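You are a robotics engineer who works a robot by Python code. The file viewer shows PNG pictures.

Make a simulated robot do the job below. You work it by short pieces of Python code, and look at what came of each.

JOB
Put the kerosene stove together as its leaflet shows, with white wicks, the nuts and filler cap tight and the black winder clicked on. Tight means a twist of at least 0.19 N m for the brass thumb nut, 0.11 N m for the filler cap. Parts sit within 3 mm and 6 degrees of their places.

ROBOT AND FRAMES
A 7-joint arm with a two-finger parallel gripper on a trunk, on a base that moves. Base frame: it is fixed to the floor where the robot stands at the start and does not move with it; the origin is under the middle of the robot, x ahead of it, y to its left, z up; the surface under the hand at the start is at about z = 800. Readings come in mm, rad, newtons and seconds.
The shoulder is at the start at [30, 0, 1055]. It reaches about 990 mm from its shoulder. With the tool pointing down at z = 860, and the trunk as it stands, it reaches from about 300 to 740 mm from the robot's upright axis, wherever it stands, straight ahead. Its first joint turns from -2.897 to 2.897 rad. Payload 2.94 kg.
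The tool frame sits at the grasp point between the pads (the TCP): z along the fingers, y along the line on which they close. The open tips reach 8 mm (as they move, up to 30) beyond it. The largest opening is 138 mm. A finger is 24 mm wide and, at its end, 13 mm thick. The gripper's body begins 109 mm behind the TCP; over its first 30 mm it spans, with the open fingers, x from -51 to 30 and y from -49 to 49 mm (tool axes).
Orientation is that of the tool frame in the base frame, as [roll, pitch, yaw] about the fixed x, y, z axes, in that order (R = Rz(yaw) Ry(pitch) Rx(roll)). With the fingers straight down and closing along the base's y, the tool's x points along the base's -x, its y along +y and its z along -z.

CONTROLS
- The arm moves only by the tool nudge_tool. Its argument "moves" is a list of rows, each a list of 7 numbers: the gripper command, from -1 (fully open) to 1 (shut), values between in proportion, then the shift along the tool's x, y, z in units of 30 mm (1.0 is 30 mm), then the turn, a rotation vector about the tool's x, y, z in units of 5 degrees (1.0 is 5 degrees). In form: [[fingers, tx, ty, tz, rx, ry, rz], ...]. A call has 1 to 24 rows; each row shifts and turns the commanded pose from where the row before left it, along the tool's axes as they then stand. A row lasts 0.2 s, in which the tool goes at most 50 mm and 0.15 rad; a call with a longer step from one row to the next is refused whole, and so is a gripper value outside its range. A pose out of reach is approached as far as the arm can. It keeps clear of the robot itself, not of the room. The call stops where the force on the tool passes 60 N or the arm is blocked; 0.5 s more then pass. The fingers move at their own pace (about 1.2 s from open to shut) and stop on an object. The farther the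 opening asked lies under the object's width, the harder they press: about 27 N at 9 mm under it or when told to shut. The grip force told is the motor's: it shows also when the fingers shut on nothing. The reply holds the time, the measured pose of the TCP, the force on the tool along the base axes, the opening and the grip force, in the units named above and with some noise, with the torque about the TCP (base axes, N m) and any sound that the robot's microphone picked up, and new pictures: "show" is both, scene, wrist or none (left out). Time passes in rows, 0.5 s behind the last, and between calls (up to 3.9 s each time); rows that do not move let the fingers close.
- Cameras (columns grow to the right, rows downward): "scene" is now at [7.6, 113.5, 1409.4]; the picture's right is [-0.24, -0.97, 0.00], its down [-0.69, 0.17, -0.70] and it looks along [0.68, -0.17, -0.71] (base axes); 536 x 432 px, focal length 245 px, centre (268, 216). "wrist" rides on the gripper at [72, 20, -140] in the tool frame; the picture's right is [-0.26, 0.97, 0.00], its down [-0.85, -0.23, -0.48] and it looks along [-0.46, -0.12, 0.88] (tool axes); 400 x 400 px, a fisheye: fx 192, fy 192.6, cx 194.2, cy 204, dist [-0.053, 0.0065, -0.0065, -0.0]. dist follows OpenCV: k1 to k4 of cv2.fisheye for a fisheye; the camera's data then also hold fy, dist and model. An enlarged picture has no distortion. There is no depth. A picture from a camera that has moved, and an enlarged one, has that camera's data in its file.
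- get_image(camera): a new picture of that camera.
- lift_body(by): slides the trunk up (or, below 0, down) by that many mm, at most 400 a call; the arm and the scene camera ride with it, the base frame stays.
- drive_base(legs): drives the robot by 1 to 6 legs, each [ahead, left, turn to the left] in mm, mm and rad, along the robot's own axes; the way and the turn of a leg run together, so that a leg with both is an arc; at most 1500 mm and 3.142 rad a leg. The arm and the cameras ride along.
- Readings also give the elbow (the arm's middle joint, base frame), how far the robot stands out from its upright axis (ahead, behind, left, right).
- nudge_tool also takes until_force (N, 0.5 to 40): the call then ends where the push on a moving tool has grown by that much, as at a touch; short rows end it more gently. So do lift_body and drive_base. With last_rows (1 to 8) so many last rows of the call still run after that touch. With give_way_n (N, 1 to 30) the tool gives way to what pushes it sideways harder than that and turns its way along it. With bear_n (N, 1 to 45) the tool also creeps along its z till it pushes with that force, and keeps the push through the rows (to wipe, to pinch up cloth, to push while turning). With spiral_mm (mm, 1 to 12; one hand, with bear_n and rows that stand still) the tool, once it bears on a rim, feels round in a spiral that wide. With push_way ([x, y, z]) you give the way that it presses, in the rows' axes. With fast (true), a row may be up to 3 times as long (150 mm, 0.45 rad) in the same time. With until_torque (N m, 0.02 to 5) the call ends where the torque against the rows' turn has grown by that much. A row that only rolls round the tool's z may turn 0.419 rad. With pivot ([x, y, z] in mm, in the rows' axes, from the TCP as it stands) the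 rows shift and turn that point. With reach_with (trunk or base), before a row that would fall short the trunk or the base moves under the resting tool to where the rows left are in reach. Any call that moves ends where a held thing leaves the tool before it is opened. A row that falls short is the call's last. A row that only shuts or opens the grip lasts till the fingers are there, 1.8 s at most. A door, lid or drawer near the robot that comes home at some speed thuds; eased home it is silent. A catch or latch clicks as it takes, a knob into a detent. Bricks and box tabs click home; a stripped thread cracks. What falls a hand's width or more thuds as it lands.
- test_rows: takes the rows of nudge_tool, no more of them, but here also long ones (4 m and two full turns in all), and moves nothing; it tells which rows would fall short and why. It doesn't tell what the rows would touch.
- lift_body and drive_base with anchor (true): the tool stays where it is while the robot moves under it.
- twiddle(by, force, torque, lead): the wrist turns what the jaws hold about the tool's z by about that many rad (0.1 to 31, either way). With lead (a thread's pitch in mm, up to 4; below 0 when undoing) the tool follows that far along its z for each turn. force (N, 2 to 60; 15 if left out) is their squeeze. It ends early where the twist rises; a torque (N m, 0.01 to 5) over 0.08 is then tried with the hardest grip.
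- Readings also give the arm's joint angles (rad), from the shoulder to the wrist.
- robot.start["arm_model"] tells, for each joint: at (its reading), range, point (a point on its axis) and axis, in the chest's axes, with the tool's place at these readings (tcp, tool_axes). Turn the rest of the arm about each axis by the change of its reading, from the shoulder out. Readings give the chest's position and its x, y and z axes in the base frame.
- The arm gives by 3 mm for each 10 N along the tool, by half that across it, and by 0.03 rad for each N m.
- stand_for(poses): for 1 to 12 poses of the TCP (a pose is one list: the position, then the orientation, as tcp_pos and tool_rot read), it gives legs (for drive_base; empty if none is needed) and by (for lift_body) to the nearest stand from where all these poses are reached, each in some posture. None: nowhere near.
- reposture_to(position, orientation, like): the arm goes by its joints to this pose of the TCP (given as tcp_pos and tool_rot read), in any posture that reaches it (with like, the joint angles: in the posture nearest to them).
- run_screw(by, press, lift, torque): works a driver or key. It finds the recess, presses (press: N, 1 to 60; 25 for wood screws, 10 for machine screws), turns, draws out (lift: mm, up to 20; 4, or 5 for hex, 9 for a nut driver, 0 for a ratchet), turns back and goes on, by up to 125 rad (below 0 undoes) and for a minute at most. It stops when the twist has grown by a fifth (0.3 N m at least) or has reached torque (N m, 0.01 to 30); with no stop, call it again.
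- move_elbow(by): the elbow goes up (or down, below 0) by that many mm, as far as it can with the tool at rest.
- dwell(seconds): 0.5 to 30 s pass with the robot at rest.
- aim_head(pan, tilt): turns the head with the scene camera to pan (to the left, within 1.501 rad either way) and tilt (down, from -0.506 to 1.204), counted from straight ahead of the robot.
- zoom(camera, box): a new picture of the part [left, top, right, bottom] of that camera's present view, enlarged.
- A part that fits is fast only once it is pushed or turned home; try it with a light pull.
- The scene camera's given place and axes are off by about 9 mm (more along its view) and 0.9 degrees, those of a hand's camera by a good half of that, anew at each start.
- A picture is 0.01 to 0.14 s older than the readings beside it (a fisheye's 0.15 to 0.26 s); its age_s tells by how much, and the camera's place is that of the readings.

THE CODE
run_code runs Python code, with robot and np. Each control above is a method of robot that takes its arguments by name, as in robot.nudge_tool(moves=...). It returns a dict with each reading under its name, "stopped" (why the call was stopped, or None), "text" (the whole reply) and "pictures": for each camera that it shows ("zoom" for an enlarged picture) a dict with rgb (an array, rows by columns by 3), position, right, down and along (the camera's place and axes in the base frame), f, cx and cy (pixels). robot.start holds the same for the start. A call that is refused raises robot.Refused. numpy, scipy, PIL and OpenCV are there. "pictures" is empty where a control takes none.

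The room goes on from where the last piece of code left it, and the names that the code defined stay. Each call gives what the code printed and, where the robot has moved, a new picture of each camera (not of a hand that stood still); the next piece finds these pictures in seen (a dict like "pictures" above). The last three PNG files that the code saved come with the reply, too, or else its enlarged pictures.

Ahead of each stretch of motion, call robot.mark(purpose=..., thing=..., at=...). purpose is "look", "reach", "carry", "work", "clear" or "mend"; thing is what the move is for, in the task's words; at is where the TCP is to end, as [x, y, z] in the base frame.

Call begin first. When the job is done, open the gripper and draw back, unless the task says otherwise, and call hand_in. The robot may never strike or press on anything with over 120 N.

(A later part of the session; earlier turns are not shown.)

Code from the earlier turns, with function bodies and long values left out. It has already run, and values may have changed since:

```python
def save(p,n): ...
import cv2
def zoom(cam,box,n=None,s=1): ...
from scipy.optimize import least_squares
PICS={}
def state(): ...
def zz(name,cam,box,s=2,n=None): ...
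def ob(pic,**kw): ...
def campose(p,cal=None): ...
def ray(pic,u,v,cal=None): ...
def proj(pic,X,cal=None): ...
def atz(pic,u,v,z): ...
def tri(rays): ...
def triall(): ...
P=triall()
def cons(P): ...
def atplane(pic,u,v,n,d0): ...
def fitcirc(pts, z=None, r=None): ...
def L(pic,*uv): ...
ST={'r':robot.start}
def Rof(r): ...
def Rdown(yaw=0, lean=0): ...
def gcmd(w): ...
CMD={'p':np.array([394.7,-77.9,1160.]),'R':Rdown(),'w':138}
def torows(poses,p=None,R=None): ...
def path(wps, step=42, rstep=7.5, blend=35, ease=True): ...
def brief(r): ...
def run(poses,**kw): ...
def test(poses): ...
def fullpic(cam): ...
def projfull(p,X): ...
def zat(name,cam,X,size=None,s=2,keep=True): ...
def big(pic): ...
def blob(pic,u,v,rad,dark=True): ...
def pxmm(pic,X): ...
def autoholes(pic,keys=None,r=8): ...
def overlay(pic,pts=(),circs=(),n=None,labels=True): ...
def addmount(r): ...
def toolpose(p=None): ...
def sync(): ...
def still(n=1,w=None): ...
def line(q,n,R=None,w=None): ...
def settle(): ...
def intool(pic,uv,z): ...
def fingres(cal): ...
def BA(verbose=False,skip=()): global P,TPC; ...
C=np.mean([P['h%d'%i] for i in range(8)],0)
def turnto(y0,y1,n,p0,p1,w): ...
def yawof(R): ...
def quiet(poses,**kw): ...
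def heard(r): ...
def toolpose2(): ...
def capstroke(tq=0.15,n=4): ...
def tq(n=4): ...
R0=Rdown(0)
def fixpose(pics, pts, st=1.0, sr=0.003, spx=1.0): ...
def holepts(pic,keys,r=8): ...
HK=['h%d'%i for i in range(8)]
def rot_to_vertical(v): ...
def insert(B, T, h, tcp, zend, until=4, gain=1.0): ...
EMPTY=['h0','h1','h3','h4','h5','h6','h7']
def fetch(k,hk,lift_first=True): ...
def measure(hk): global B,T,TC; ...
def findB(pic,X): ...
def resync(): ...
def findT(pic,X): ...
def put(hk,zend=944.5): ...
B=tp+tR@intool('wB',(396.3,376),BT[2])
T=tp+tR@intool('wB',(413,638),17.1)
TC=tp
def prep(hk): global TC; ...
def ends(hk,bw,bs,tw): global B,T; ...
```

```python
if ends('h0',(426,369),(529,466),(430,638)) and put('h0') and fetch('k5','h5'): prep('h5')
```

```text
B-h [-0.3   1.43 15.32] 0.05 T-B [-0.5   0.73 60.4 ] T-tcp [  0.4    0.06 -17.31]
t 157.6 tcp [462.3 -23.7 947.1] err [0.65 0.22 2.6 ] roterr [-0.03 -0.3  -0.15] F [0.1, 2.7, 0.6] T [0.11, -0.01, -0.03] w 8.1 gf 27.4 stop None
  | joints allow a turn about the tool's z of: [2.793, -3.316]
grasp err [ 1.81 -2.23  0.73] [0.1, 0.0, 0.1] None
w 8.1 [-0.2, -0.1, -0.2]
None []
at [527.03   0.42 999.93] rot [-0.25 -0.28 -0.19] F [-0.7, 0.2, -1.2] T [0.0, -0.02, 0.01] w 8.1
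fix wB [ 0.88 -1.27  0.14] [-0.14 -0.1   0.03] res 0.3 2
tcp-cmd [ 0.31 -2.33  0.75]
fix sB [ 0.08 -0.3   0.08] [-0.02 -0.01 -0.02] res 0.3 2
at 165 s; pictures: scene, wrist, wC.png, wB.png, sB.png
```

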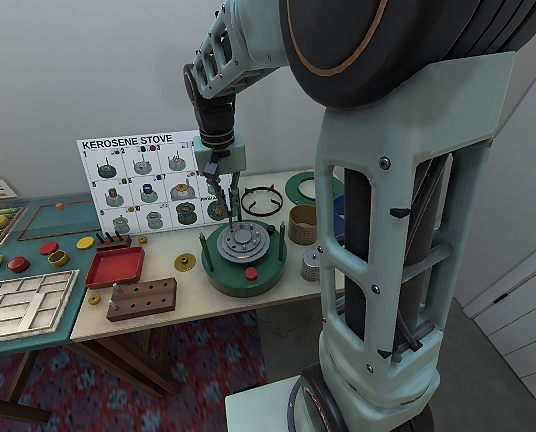

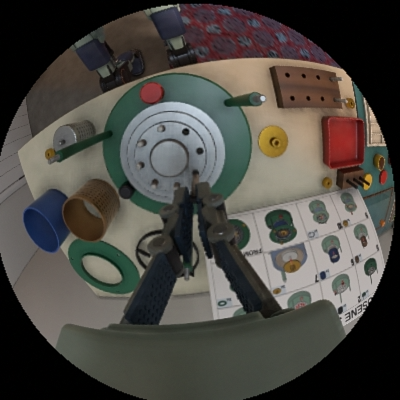

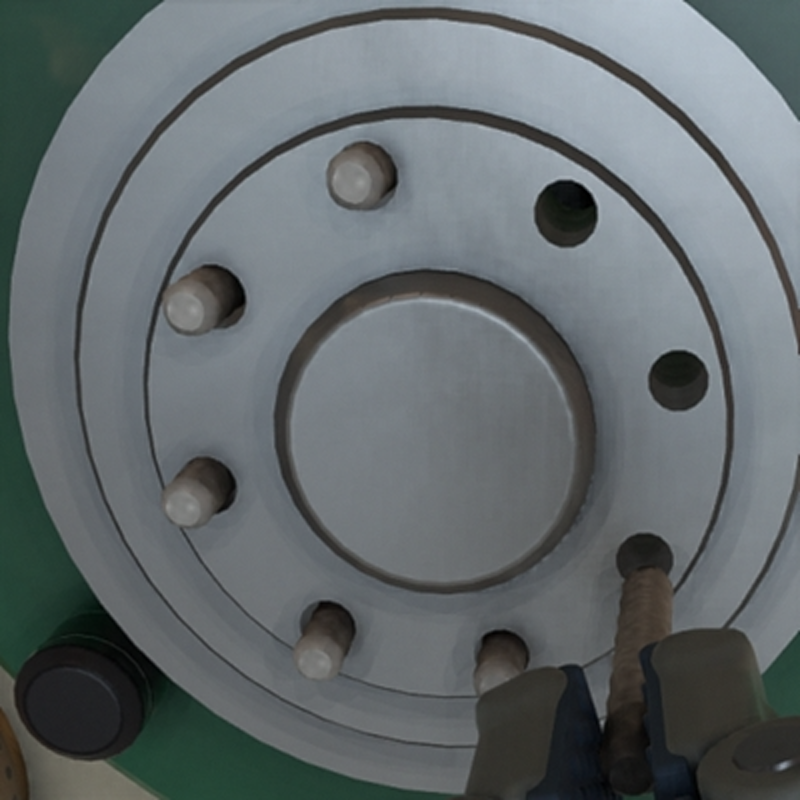

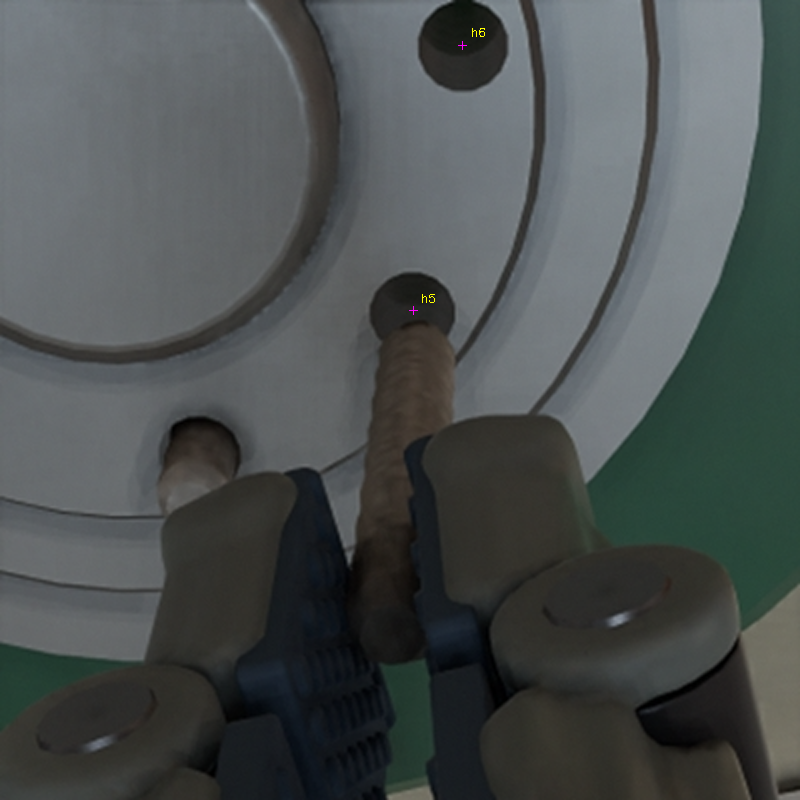

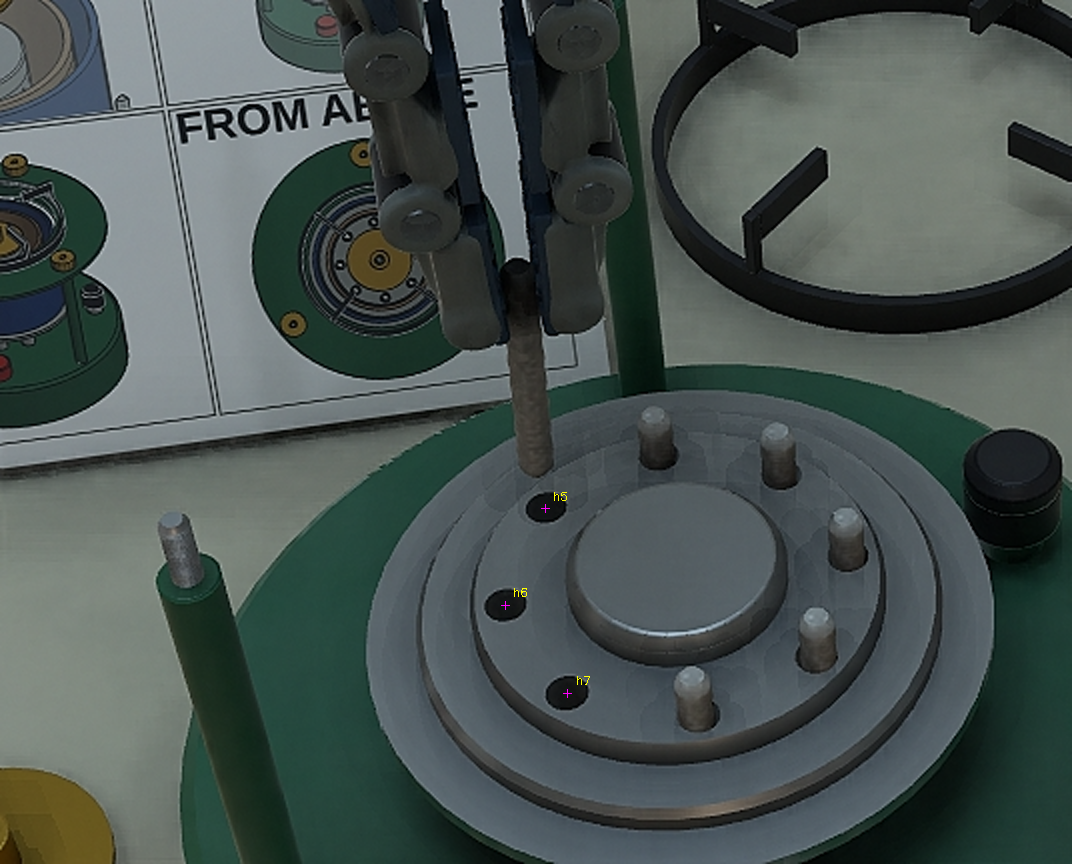

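```python
if ends('h5',(417,358),(535,462),(390,633)) and put('h5') and fetch('k4','h7'): prep('h7')
```

```text
B-h [-0.47  0.59 16.28] 0.0 T-B [-0.61 -2.08 60.4 ] T-tcp [ -1.39  -0.16 -17.18]
t 167.9 tcp [529.    2.7 945.2] err [-0.43  1.79  0.7 ] roterr [ 0.16  0.11 -0.31] F [0.0, -1.3, 0.0] T [-0.01, 0.02, 0.02] w 8.1 gf 26.6 stop None
  | joints allow a turn about the tool's z of: [2.793, -4.189]
grasp err [-0.43  1.5   0.72] [0.2, 0.5, -0.5] None
w 8.0 [-0.3, 0.4, 0.3]
None []
at [473.29   6.98 999.96] rot [ 0.06 -0.23 -0.19] F [-0.3, 0.3, -0.2] T [-0.01, 0.01, 0.01] w 8.0
Traceback (most recent call last):
  File "code55", line 2, in <module>
    if ends('h5',(417,358),(535,462),(390,633)) and put('h5') and fetch('k4','h7'): prep('h7')
                                                                                    ~~~~^^^^^^
  File "code51", line 4, in prep
    pts=measure(hk); fixpose(['wB','wC'],pts)
                     ~~~~~~~^^^^^^^^^^^^^^^^^
  File "code46", line 13, in fixpose
    print('fix',pics[0],s.x[:3],np.degrees(s.x[3:]),'res',np.abs(s.fun[:-6]).max().round(1),len(pts)); return s.x
                                                          ~~~~~~~~~~~~~~~~~~~~~~^^
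ValueError: zero-size array to reduction operation maximum which has no identity
at 176 s; pictures: scene, wrist, wB.png, wC.png, sB.png
```

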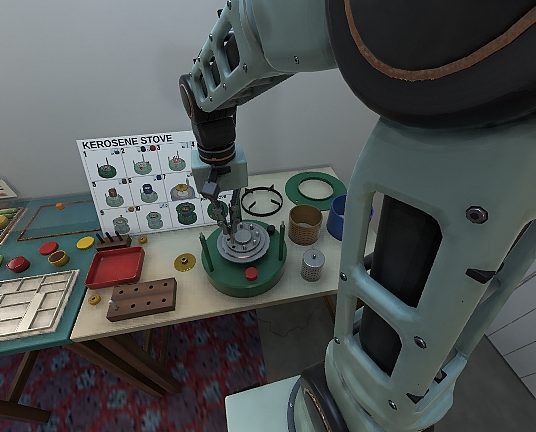

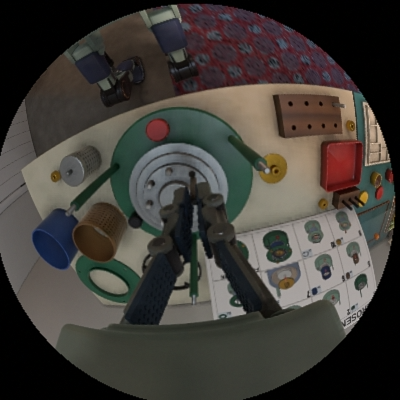

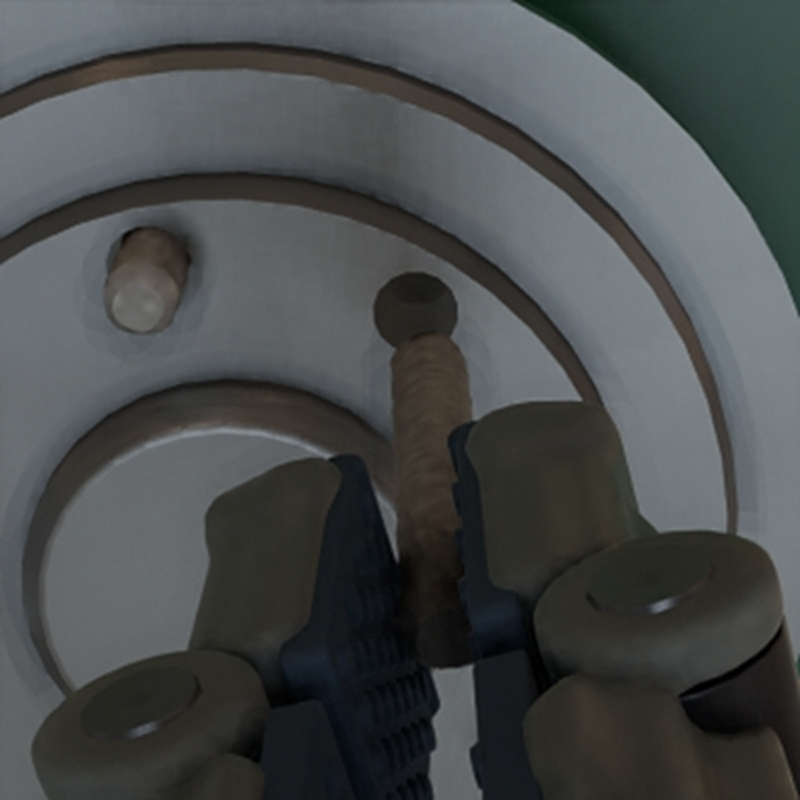

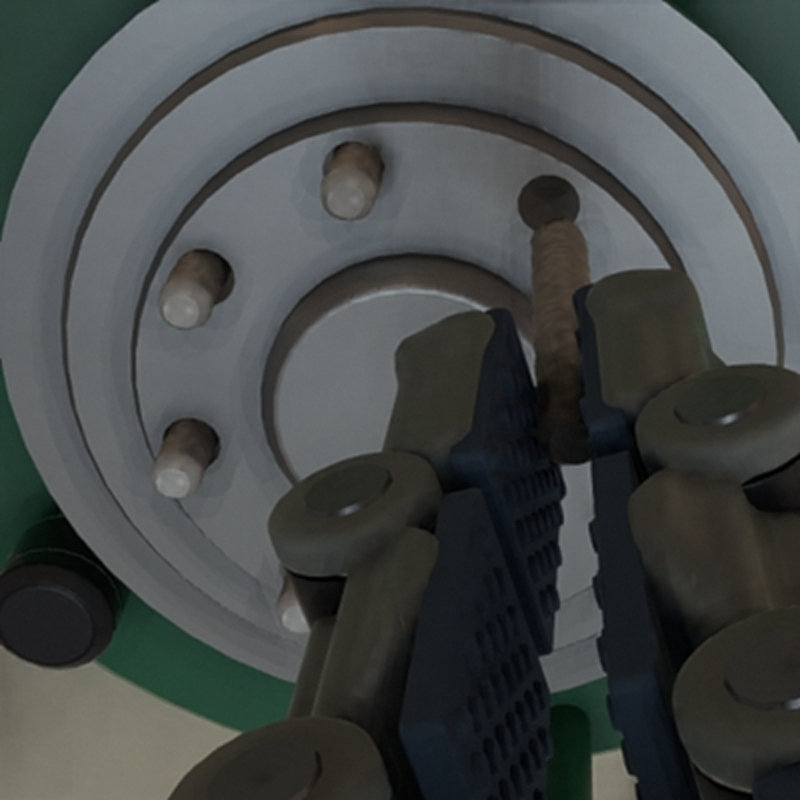

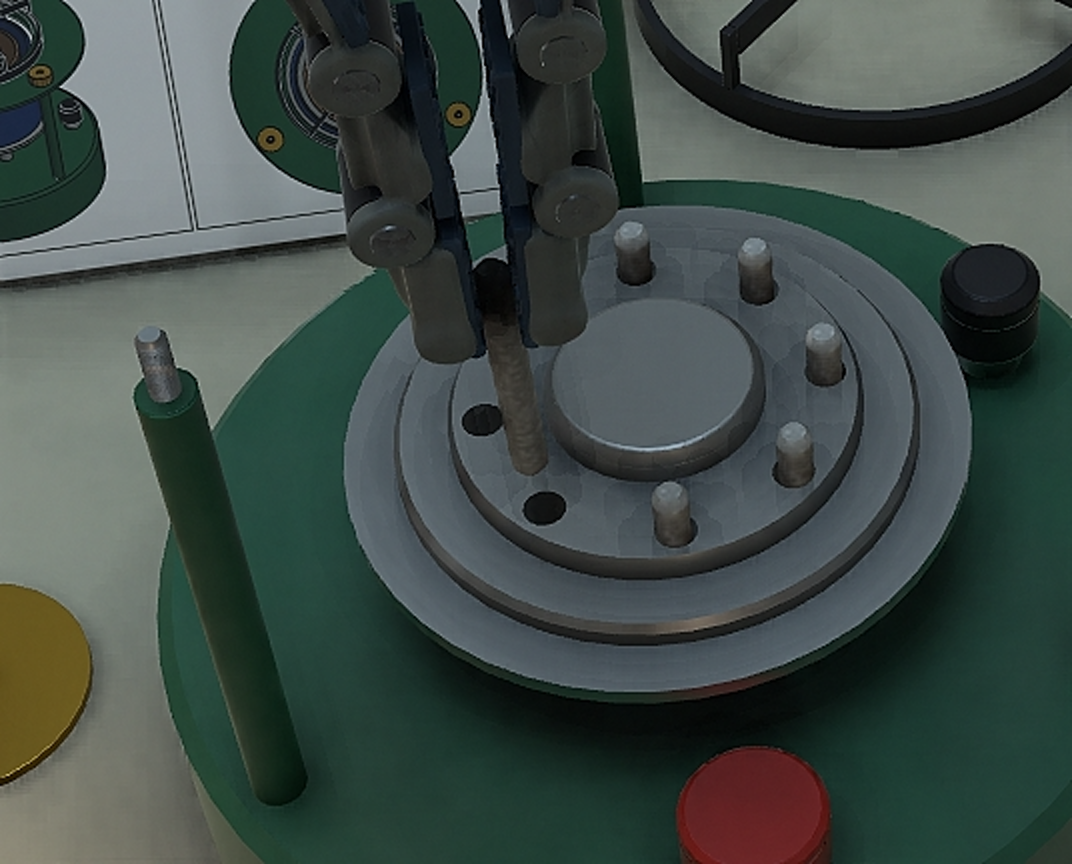

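```python
def manual(hk,hw,hs,extra=()):
    global TC
    fixpose(['wB','wC'],[('wB',P[hk],np.array(hw))]+list(extra),sr=0.002); TC=toolpose(PICS['wB'])[0]; print('tcp-cmd',TC-CMD['p'])
    fixpose(['sB'],[('sB',P[hk],np.array(hs))],st=.6,sr=.0005)
manual('h7',(416,312),(545,508))
if ends('h7',(430,369),(528,459),(443,637)) and put('h7') and fetch('k0','h6'): measure('h6')
```

```text
fix wB [ 0.75 -1.29  0.36] [-0.06 -0.04 -0.01] res 0.1 1
tcp-cmd [-0.16  1.85  0.9 ]
fix sB [ 0.19 -0.34  0.15] [-0.01 -0.01 -0.01] res 0.2 1
B-h [ 0.65  1.51 16.57] 0.23 T-B [-0.57  1.56 60.4 ] T-tcp [  0.24   0.22 -17.06]
t 179.0 tcp [473.7   1.3 944.5] err [-0.52 -0.71  0.  ] roterr [-0.18 -0.2  -0.27] F [-0.8, 0.6, 0.3] T [-0.02, 0.0, 0.01] w 8.0 gf 27.1 stop None
  | joints allow a turn about the tool's z of: [2.793, -3.316]
grasp err [ 0.05  0.52 -0.81] [0.2, -0.1, 0.2] None
w 7.9 [-0.2, 0.5, 0.5]
None []
at [499.62  12.96 998.55] rot [-0.13 -0.13 -0.24] F [0.3, 0.4, -0.2] T [0.06, -0.01, 0.02] w 7.9
at 187 s; pictures: scene, wrist, wB.png, wC.png, sB.png
```

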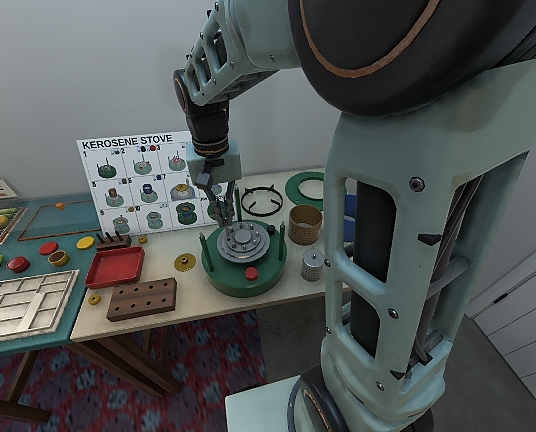

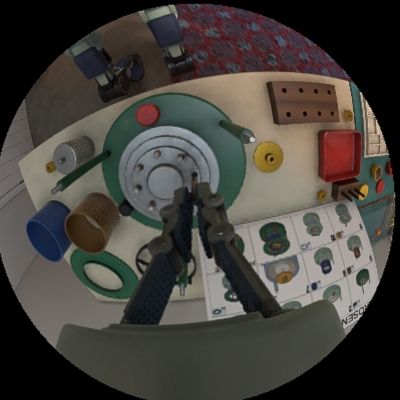

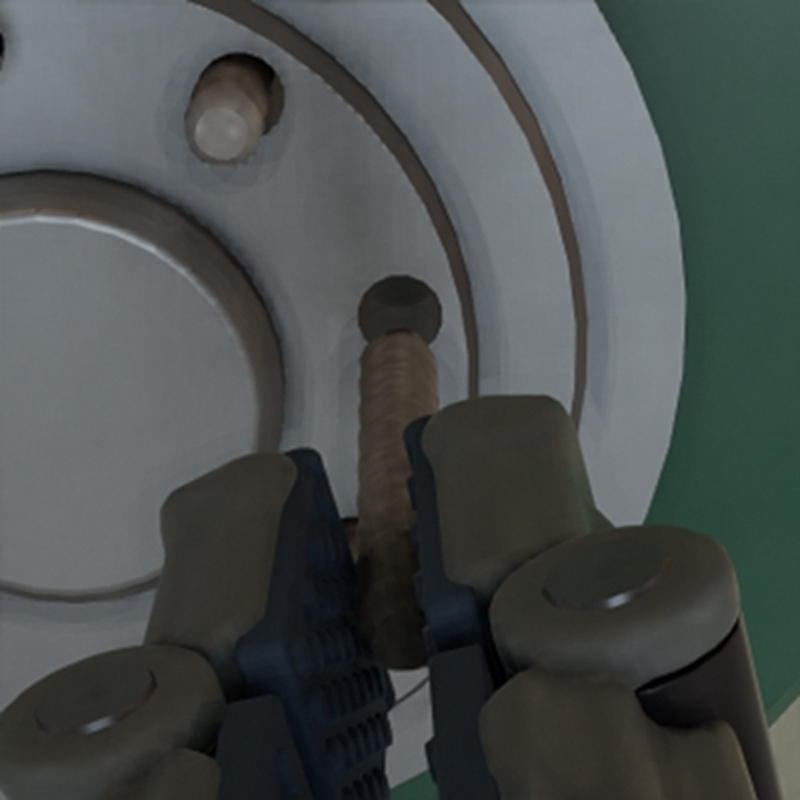

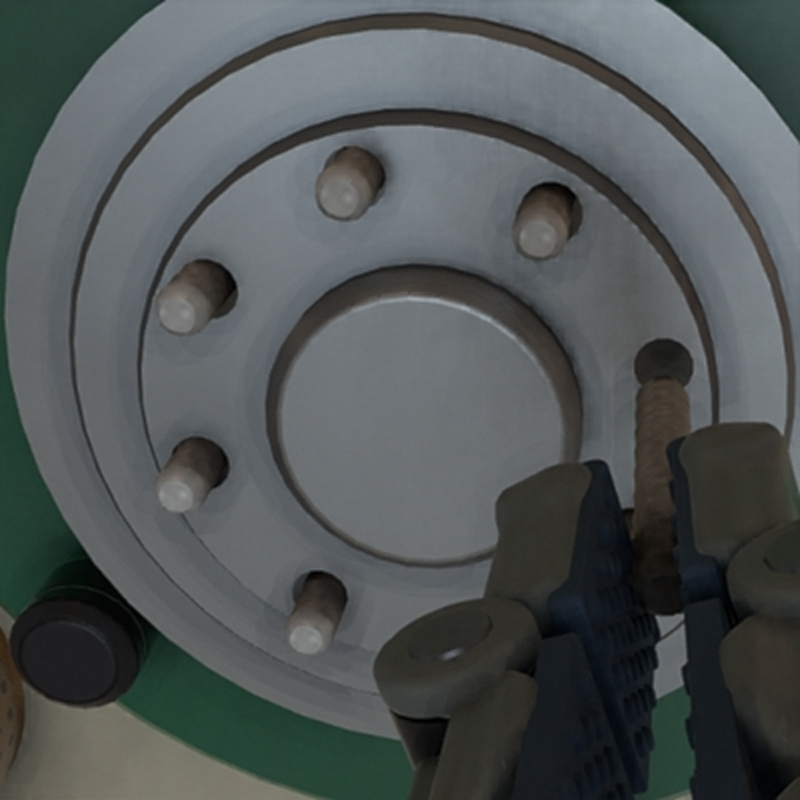

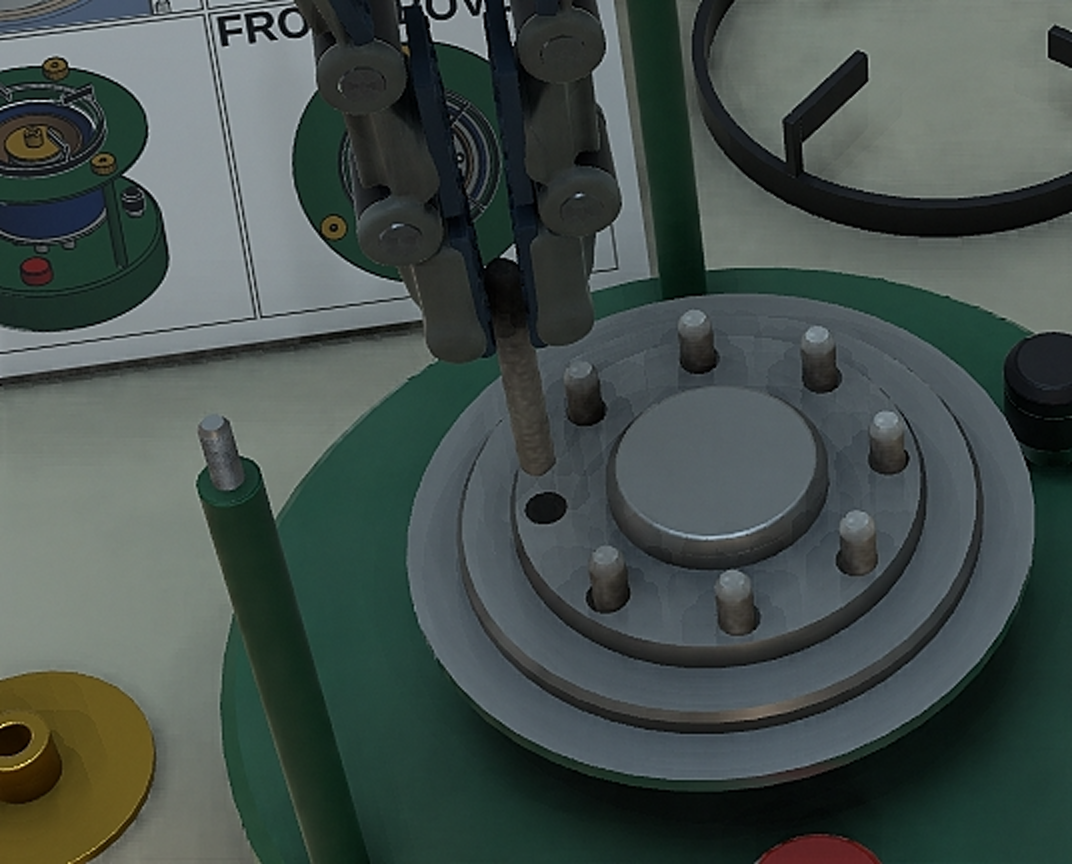

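```python
manual('h6',(400,315),(546,508))
if ends('h6',(399,368),(536,460),(402,638)) and put('h6'):
    S=P['stud']; print(S)
    robot.mark(purpose='reach',thing='inner sleeve',at=[S[0],S[1],878])
    p=CMD['p']
    ps=path([(p+[0,0,45],R0,16),([485,-35,1058],Rdown(8),50),([430,-175,1058],Rdown(26),76),([S[0],S[1],1000],Rdown(30),78),([S[0],S[1],935],Rdown(30),78)],blend=35)
    run(ps); settle()
    zat('w20a','wrist',S-[0,0,25],100); overlay('w20a',P)
    zat('s20a','scene',C+[0,0,15]);
    zat('s20b','scene',S-[0,0,25]); overlay('s20b',P)
```

```text
fix wB [ 0.63 -0.23  0.23] [-0.01 -0.04 -0.  ] res 0.1 1
tcp-cmd [-1.34 -0.81 -0.67]
fix sB [ 0.15 -0.32  0.13] [-0.01 -0.01 -0.01] res 0.2 1
B-h [-0.08 -0.04 15.96] 0.18 T-B [-0.91  0.67 60.4 ] T-tcp [  0.35   0.44 -16.09]
t 189.7 tcp [502.2  12.9 946.3] err [0.63 1.01 1.8 ] roterr [-0.08 -0.06 -0.27] F [-2.9, -0.3, 0.9] T [-0.01, 0.12, -0.03] w 7.9 gf 26.7 stop None
  | joints allow a turn about the tool's z of: [2.793, -4.189]
[ 416.66 -196.35  883.46]
t 193.5 tcp [ 418.  -196.4  936.3] err [ 1.34 -0.05  1.3 ] roterr [ 0.18  0.1  -0.23] F [0.6, -0.1, 0.0] T [0.05, 0.01, 0.0] w 76.8 gf 0.1 stop None
  | joints allow a turn about the tool's z of: [3.84, -2.094]
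at [ 417.56 -196.14  935.85] rot [ 0.23 -0.22 -0.33] F [-0.4, 0.8, -1.4] T [0.01, 0.0, 0.03] w 76.8
at 194 s; pictures: scene, wrist, w20a.png, s20a.png, s20b.png
```

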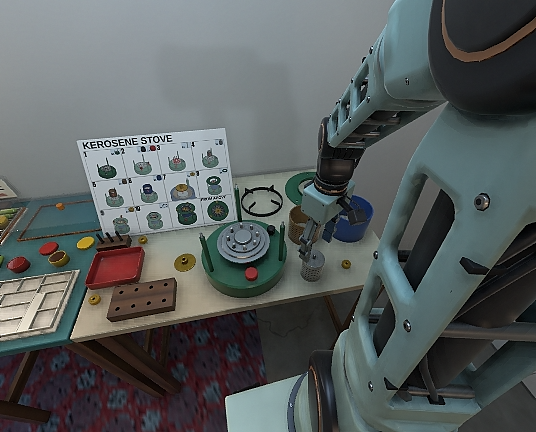

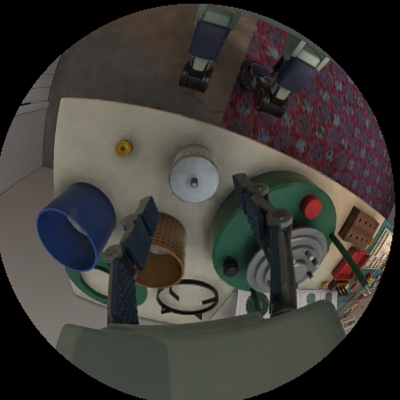

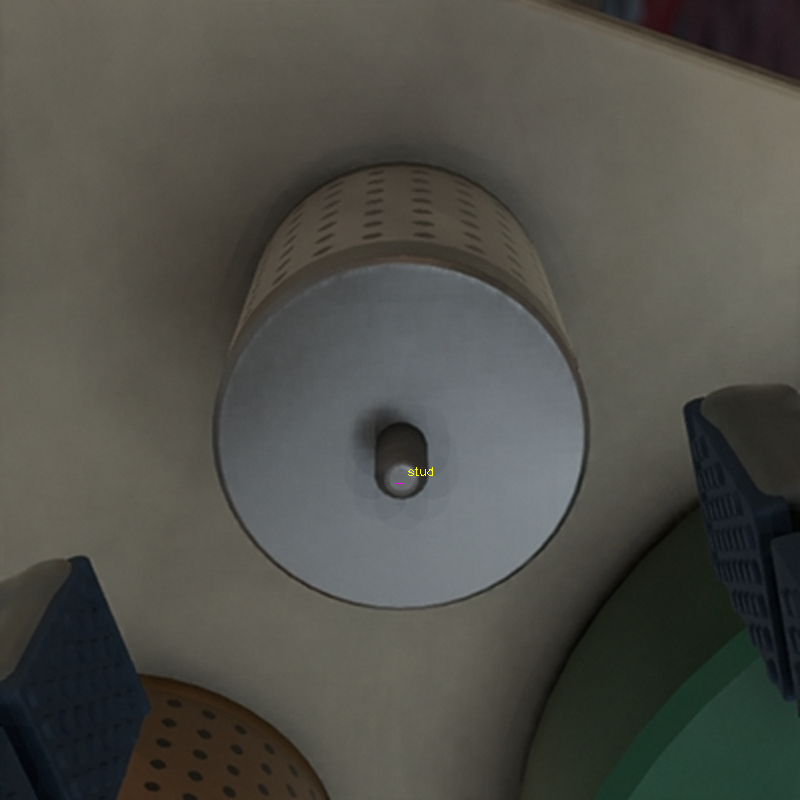

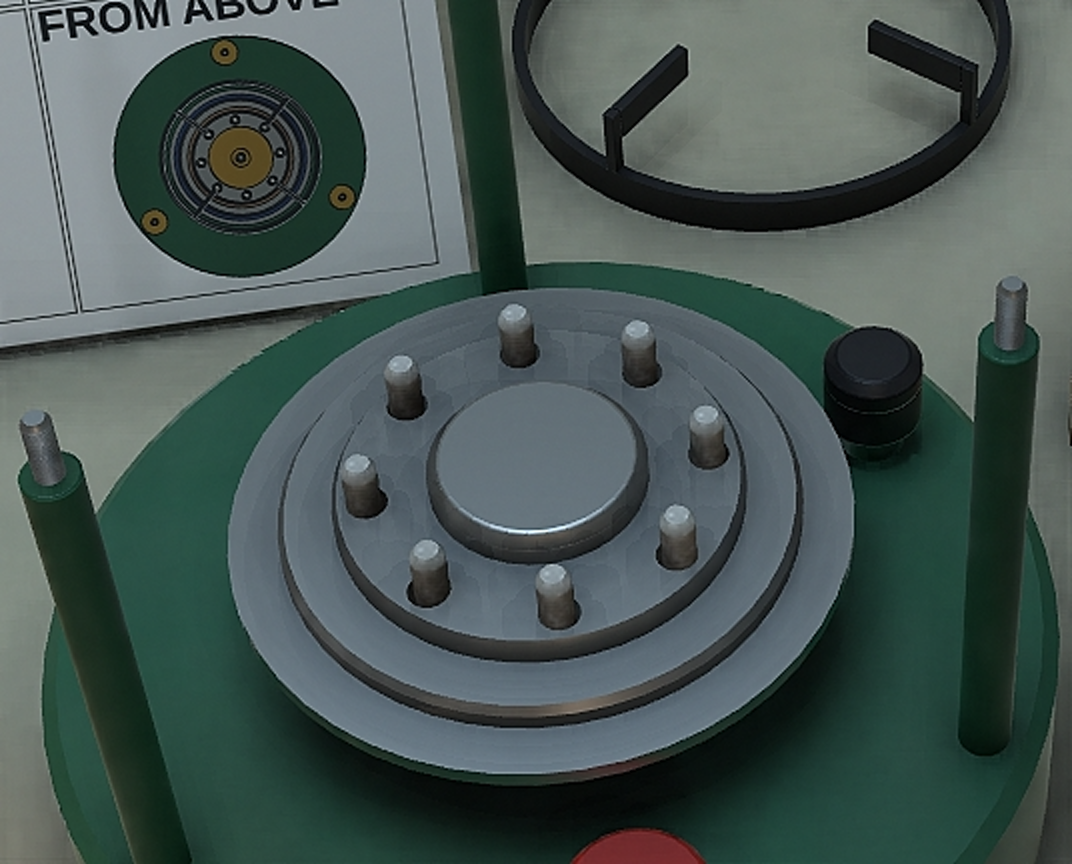

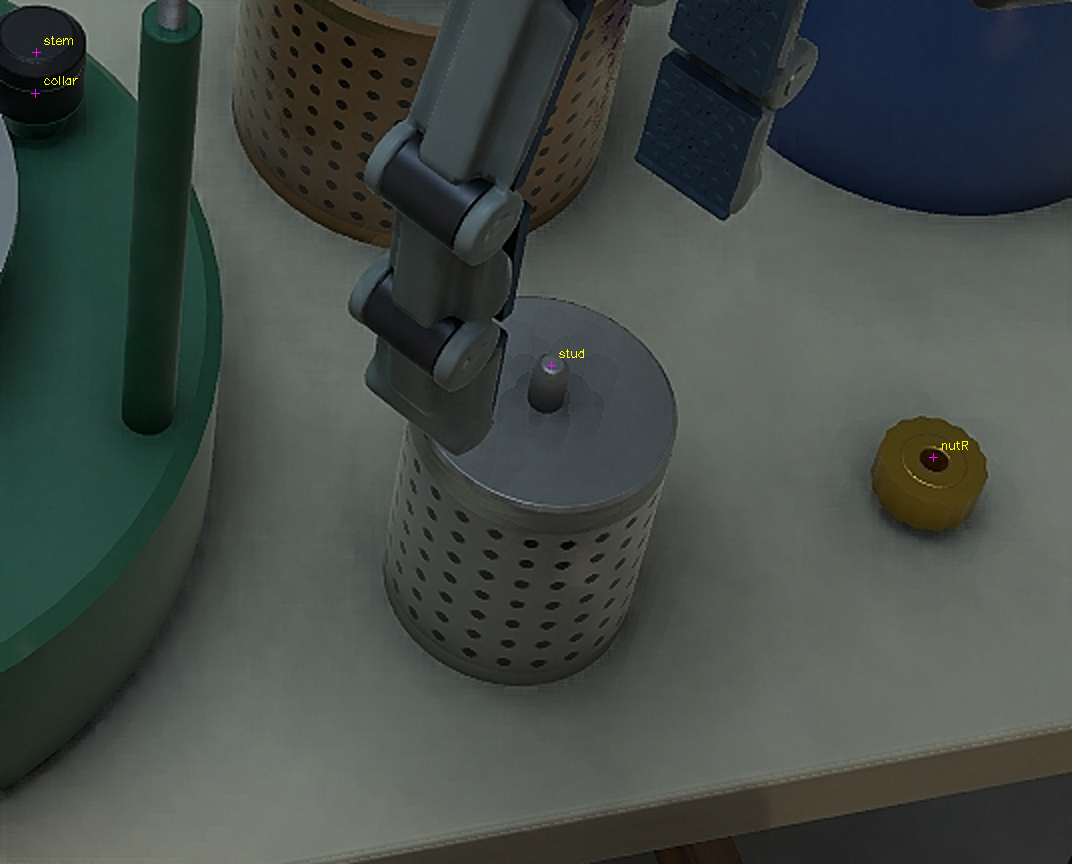

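```python
Sx=atz('w20a',400,480,P['stud'][2]); print(Sx)
for z in (867,869,871): print(fitcirc(L('w20a',(213,435),(590,435),(400,258),(400,609),(270,305),(533,305),(270,562),(535,562)),z=z)[0])
sync()
q=np.r_[Sx[:2],878]; R3=Rdown(30)
run(path([(q,R3,72)],step=28))
r=run(still(1,0)); zg=toolpose2()[0][2]; SB=zg-799.7; print(SB)
C=np.mean([P[k] for k in HK],0)
robot.mark(purpose='carry',thing='inner sleeve',at=[C[0],C[1],906.4+SB])
tg=np.array([C[0],C[1],906.4+SB+22])
ps=path([(q+[-3,-3,150],R3,None),([425,-170,1102],Rdown(24),None),([490,-50,1102],Rdown(4),None),(tg+[0,0,40],R0,None),(tg,R0,None)],blend=40)
if r['grip_width']>50:
    run(ps); settle()
    zat('w21a','wrist',C+[0,0,30],110); zat('s21a','scene',C+[0,0,40])
    SC=[[C[0],C[1],906.4,45],[C[0],C[1],900.6,57.3],[C[0],C[1],894.4,70]]
    tp=toolpose()[0]
    for n in ('w21a','s21a'): overlay(n,{},SC+[[C[0],C[1],tp[2]-SB,28.6],[C[0],C[1],tp[2]-SB+69,28.6]])
```

```text
[ 416.11 -196.42  883.46]
[ 417.14 -195.87  867.     29.21]
[ 416.37 -196.07  869.     28.93]
[ 415.61 -196.27  871.     28.64]
t 195.3 tcp [ 414.4 -195.8  876.1] err [-1.71  0.62 -1.9 ] roterr [-0.13 -0.07  0.23] F [0.7, -1.1, -0.9] T [-0.02, -0.01, -0.01] w 72.3 gf 0.1 stop None
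  | joints allow a turn about the tool's z of: [4.887, -2.269]
t 196.3 tcp [ 414.6 -195.8  875.9] err [-1.51  0.62 -2.1 ] roterr [-0.13 -0.07  0.23] F [0.6, -1.2, 0.1] T [-0.01, 0.03, 0.02] w 57.2 gf 26.7 stop None
  | mean force: [0.02, 0.0, -0.12] | joints allow a turn about the tool's z of: [4.887, -2.269]
76.47432254573141
t 200.4 tcp [ 500.2  -24.4 1004.3] err [ 0.34  1.05 -0.57] roterr [-0.32 -0.06  0.38] F [0.7, 0.1, -0.5] T [-0.01, 0.0, -0.02] w 57.2 gf 26.5 stop None
  | joints allow a turn about the tool's z of: [2.967, -3.142]
at [ 498.52  -23.97 1004.01] rot [-0.42  0.04  0.42] F [-0.8, -0.2, -1.1] T [0.0, 0.03, 0.01] w 57.2
at 201 s; pictures: scene, wrist, w21a.png, s21a.png
```

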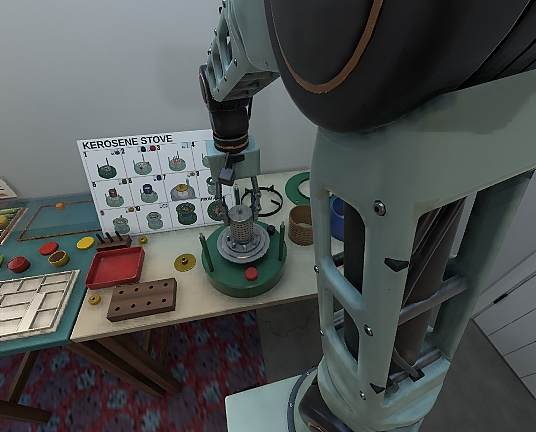

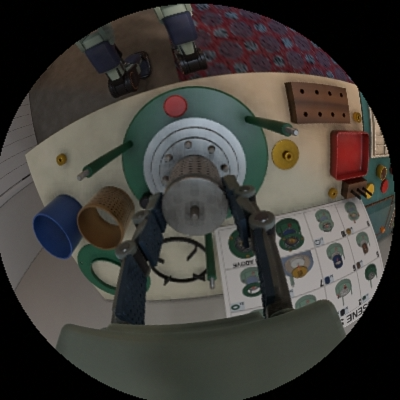

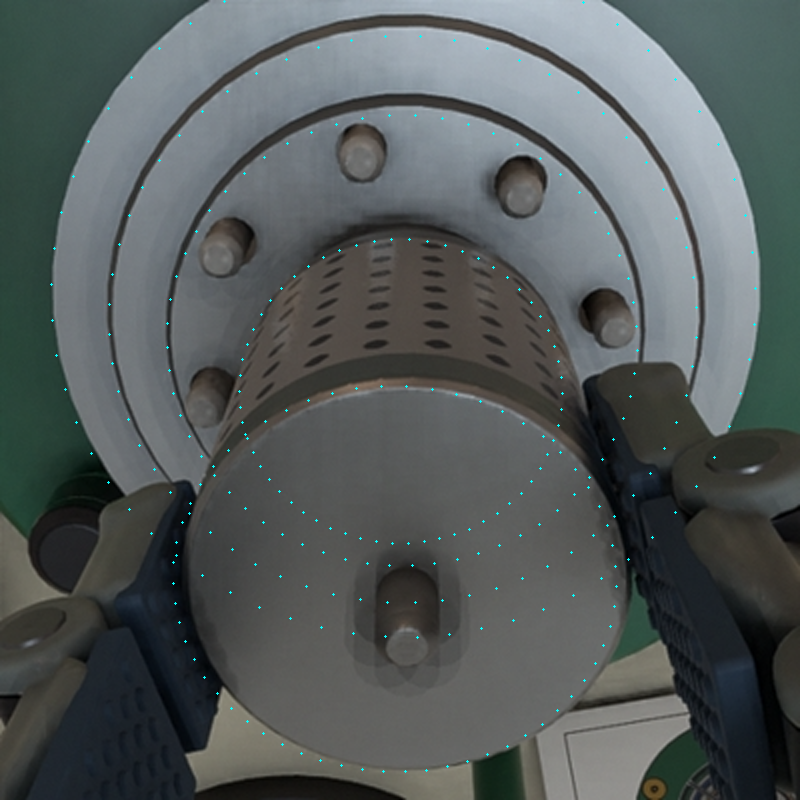

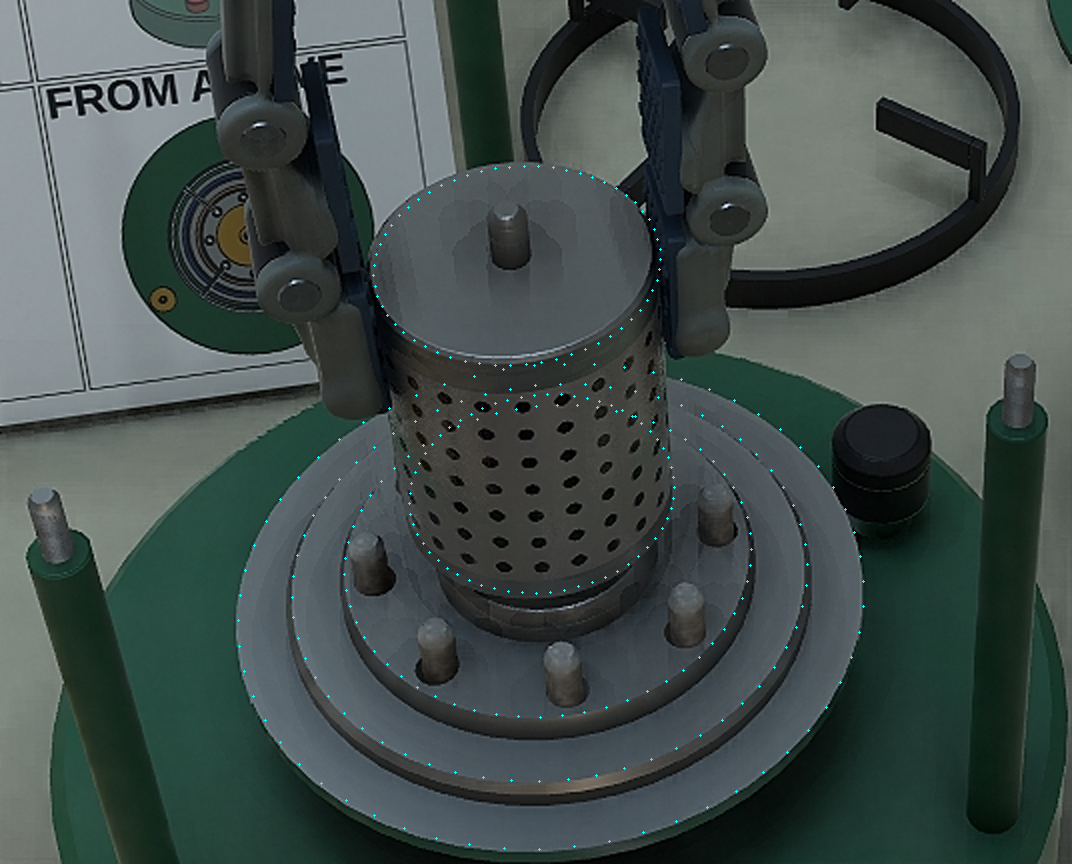

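```python
from scipy.ndimage import map_coordinates
def edges(pic,c,angs,w=2.5,pol=0,thr=2.0):
    # edge points near circle c; pol +1: brighter inside
    im=cv2.GaussianBlur(big(pic).astype(np.float32),(0,0),1.2); out=[]
    t=np.linspace(-w,w,int(w*20)+1)
    for a in np.radians(angs):
        X=np.c_[c[0]+(c[3]+t)*np.cos(a),c[1]+(c[3]+t)*np.sin(a),np.full(len(t),c[2])]
        uv=proj(pic,X)
        if uv.min()<2 or uv[:,0].max()>im.shape[1]-3 or uv[:,1].max()>im.shape[0]-3: continue
        s=np.stack([map_coordinates(im[...,k],[uv[:,1],uv[:,0]],order=1) for k in range(3)],1)
        dpx=np.linalg.norm(uv[1]-uv[0]); g=np.gradient(s,axis=0)/dpx
        m=np.linalg.norm(g,axis=1) if pol==0 else -pol*g.sum(1)/1.7
        i=np.argmax(m)
        if 0<i<len(t)-1 and m[i]>thr: out.append((pic,*uv[i]))
    return out
def fitc(pts,z=None,r=None,x0=None):
    def f(x):
        zz_=x[3] if z is None else z; rr=x[2] if r is None else r
        return [np.linalg.norm(atz(p,u,v,zz_)[:2]-x[:2])-rr for p,u,v in pts]
    s=least_squares(f,[x0[0],x0[1],x0[3],x0[2]],loss='cauchy',f_scale=0.2)
    o=np.array([s.x[0],s.x[1],s.x[3] if z is None else z,s.x[2] if r is None else r])
    return o,int((np.abs(s.fun)<0.35).sum()),len(pts)
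A=lambda a,b,st=4: np.arange(a,b,st)
for n in ('s20a','s21a','w21a'):
    print(n,fitc(edges(n,SC[2],A(0,360),pol=1),z=894.4,x0=SC[2]),fitc(edges(n,SC[1],A(120,240),pol=1),z=900.6,x0=SC[1]),fitc(edges(n,SC[0],A(120,240),pol=1),z=906.4,x0=SC[0]))
top=[C[0],C[1],tp[2]-SB+69,28.6]; bot=[C[0],C[1],tp[2]-SB,28.6]
print('top w',fitc(edges('w21a',top,A(-60,60))+edges('w21a',top,A(130,230)),r=28.6,x0=top),'top s',fitc(edges('s21a',top,A(-70,70)),z=top[2],r=28.6,x0=top))
print('bot w',fitc(edges('w21a',bot,A(120,240)),z=bot[2],r=28.6,x0=bot),'bot s',fitc(edges('s21a',bot,A(100,260)),z=bot[2],r=28.6,x0=bot))
print('stud',tri([ray('w21a',406,645),ray('s21a',507,212)]),C)
```

```text
s20a (array([499.42, -24.97, 894.4 ,  70.07]), 90, 90) (array([499.43, -24.92, 900.6 ,  57.16]), 30, 30) (array([499.53, -24.96, 906.4 ,  44.82]), 30, 30)
s21a (array([499.38, -25.01, 894.4 ,  70.08]), 76, 86) (array([499.19, -24.95, 900.6 ,  57.  ]), 26, 28) (array([499.05, -24.97, 906.4 ,  44.54]), 26, 30)
w21a (array([498.29, -24.43, 894.4 ,  70.07]), 42, 48) (array([498.3 , -24.35, 900.6 ,  57.08]), 30, 30) (array([498.31, -24.37, 906.4 ,  44.78]), 30, 30)
top w (array([498.72, -23.63, 998.26,  28.6 ]), 31, 50) top s (array([501.37, -24.53, 996.54,  28.6 ]), 32, 34)
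bot w (array([499.89, -23.52, 927.54,  28.6 ]), 7, 27) bot s (array([498.45, -24.46, 927.54,  28.6 ]), 24, 37)
stud (array([ 499.1 ,  -23.98, 1010.95]), [np.float64(0.4940112768178481), np.float64(0.4940112768178191)]) [499.86 -25.45 906.39]
at 201 s; pictures: none, as the robot has not moved
```

```python
C=np.array([499.4,-25.0,906.4]); SC=[[C[0],C[1],906.4,44.8],[C[0],C[1],900.6,57.15],[C[0],C[1],894.4,70.07]]
sync(); p=CMD['p'].copy()
q=p+[0.1,-0.6,-8]
ps=line(q,2,R=R0)+[(q-[0,0,2.5*(i+1)],R0,0) for i in range(8)]
r=run(ps,until_force=5); print(toolpose2()[0],toolpose2()[0][2]-SB)
zat('s22a','scene',C+[0,0,30]); overlay('s22a',{},[[C[0],C[1],906.4,28.6],[C[0],C[1],976.4,28.6]])
```

```text
t 203.1 tcp [499.4 -26.1 986.4] err [ 0.78 -1.53 10.39] roterr [-0.03 -0.11 -0.21] F [-0.3, 0.4, -0.3] T [-0.02, -0.01, -0.04] w 57.2 gf 26.1 stop stopped in row 8: the force on the tool changed by as much as was asked; the commanded pose now lies on the row's line, as far along as the tool got
  | joints allow a turn about the tool's z of: [2.967, -3.142] | stopped in row 8: the force on the tool changed by as much as was asked; the commanded pose now lies on the row's line, as far along as the tool got
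[499.47 -26.09 986.11] 909.6354646408032
at 203 s; pictures: scene, wrist, s22a.png
```

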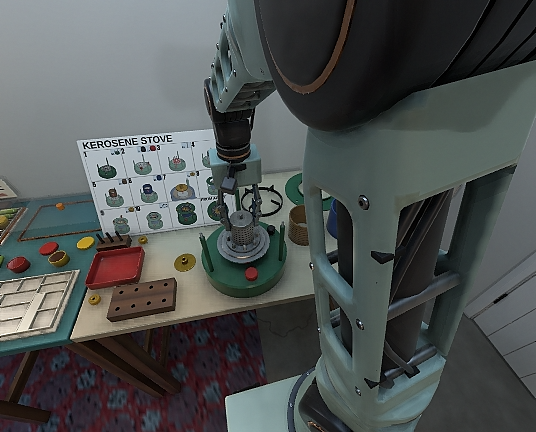

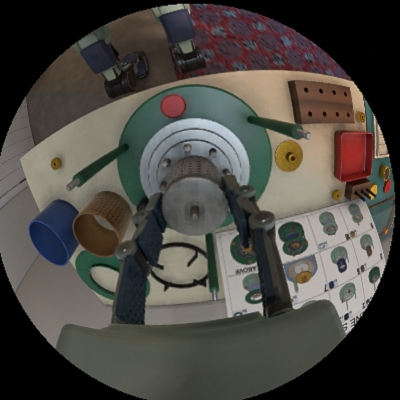

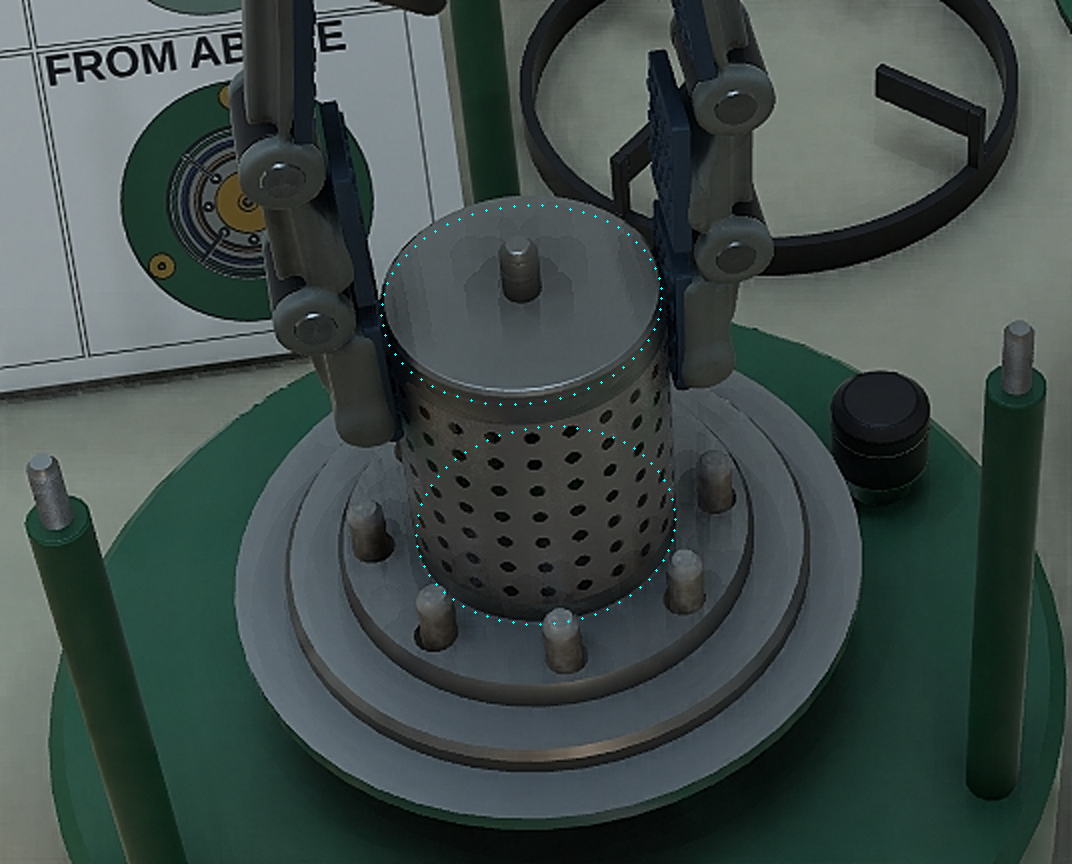

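```python
robot.mark(purpose='work',thing='inner sleeve',at=[C[0],C[1],983])
r=robot.nudge_tool(moves=[[1,0,0,0,0,0,0]]*8,bear_n=10); ST['r']=r; brief(r); print(toolpose2()[0][2]-SB)
zat('s22a','scene',C+[0,0,30]); overlay('s22a',{},[[C[0],C[1],906.4,28.6],[C[0],C[1],976.4,28.6]])
zat('w22a','wrist',C+[-25,0,5],67)
```

```text
t 204.8 tcp [499.4 -25.9 986.2] err [ 0.   0.2 -0.2] roterr [-0.23 -0.11  0.24] F [-0.3, -0.2, 8.9] T [-0.15, 0.07, 0.01] w 57.2 gf 26.4 stop None
  | mean force: [-1.01, 0.41, 8.62] | joints allow a turn about the tool's z of: [3.84, -3.142]
909.1724508430045
at 205 s; pictures: scene, wrist, s22a.png, w22a.png
```

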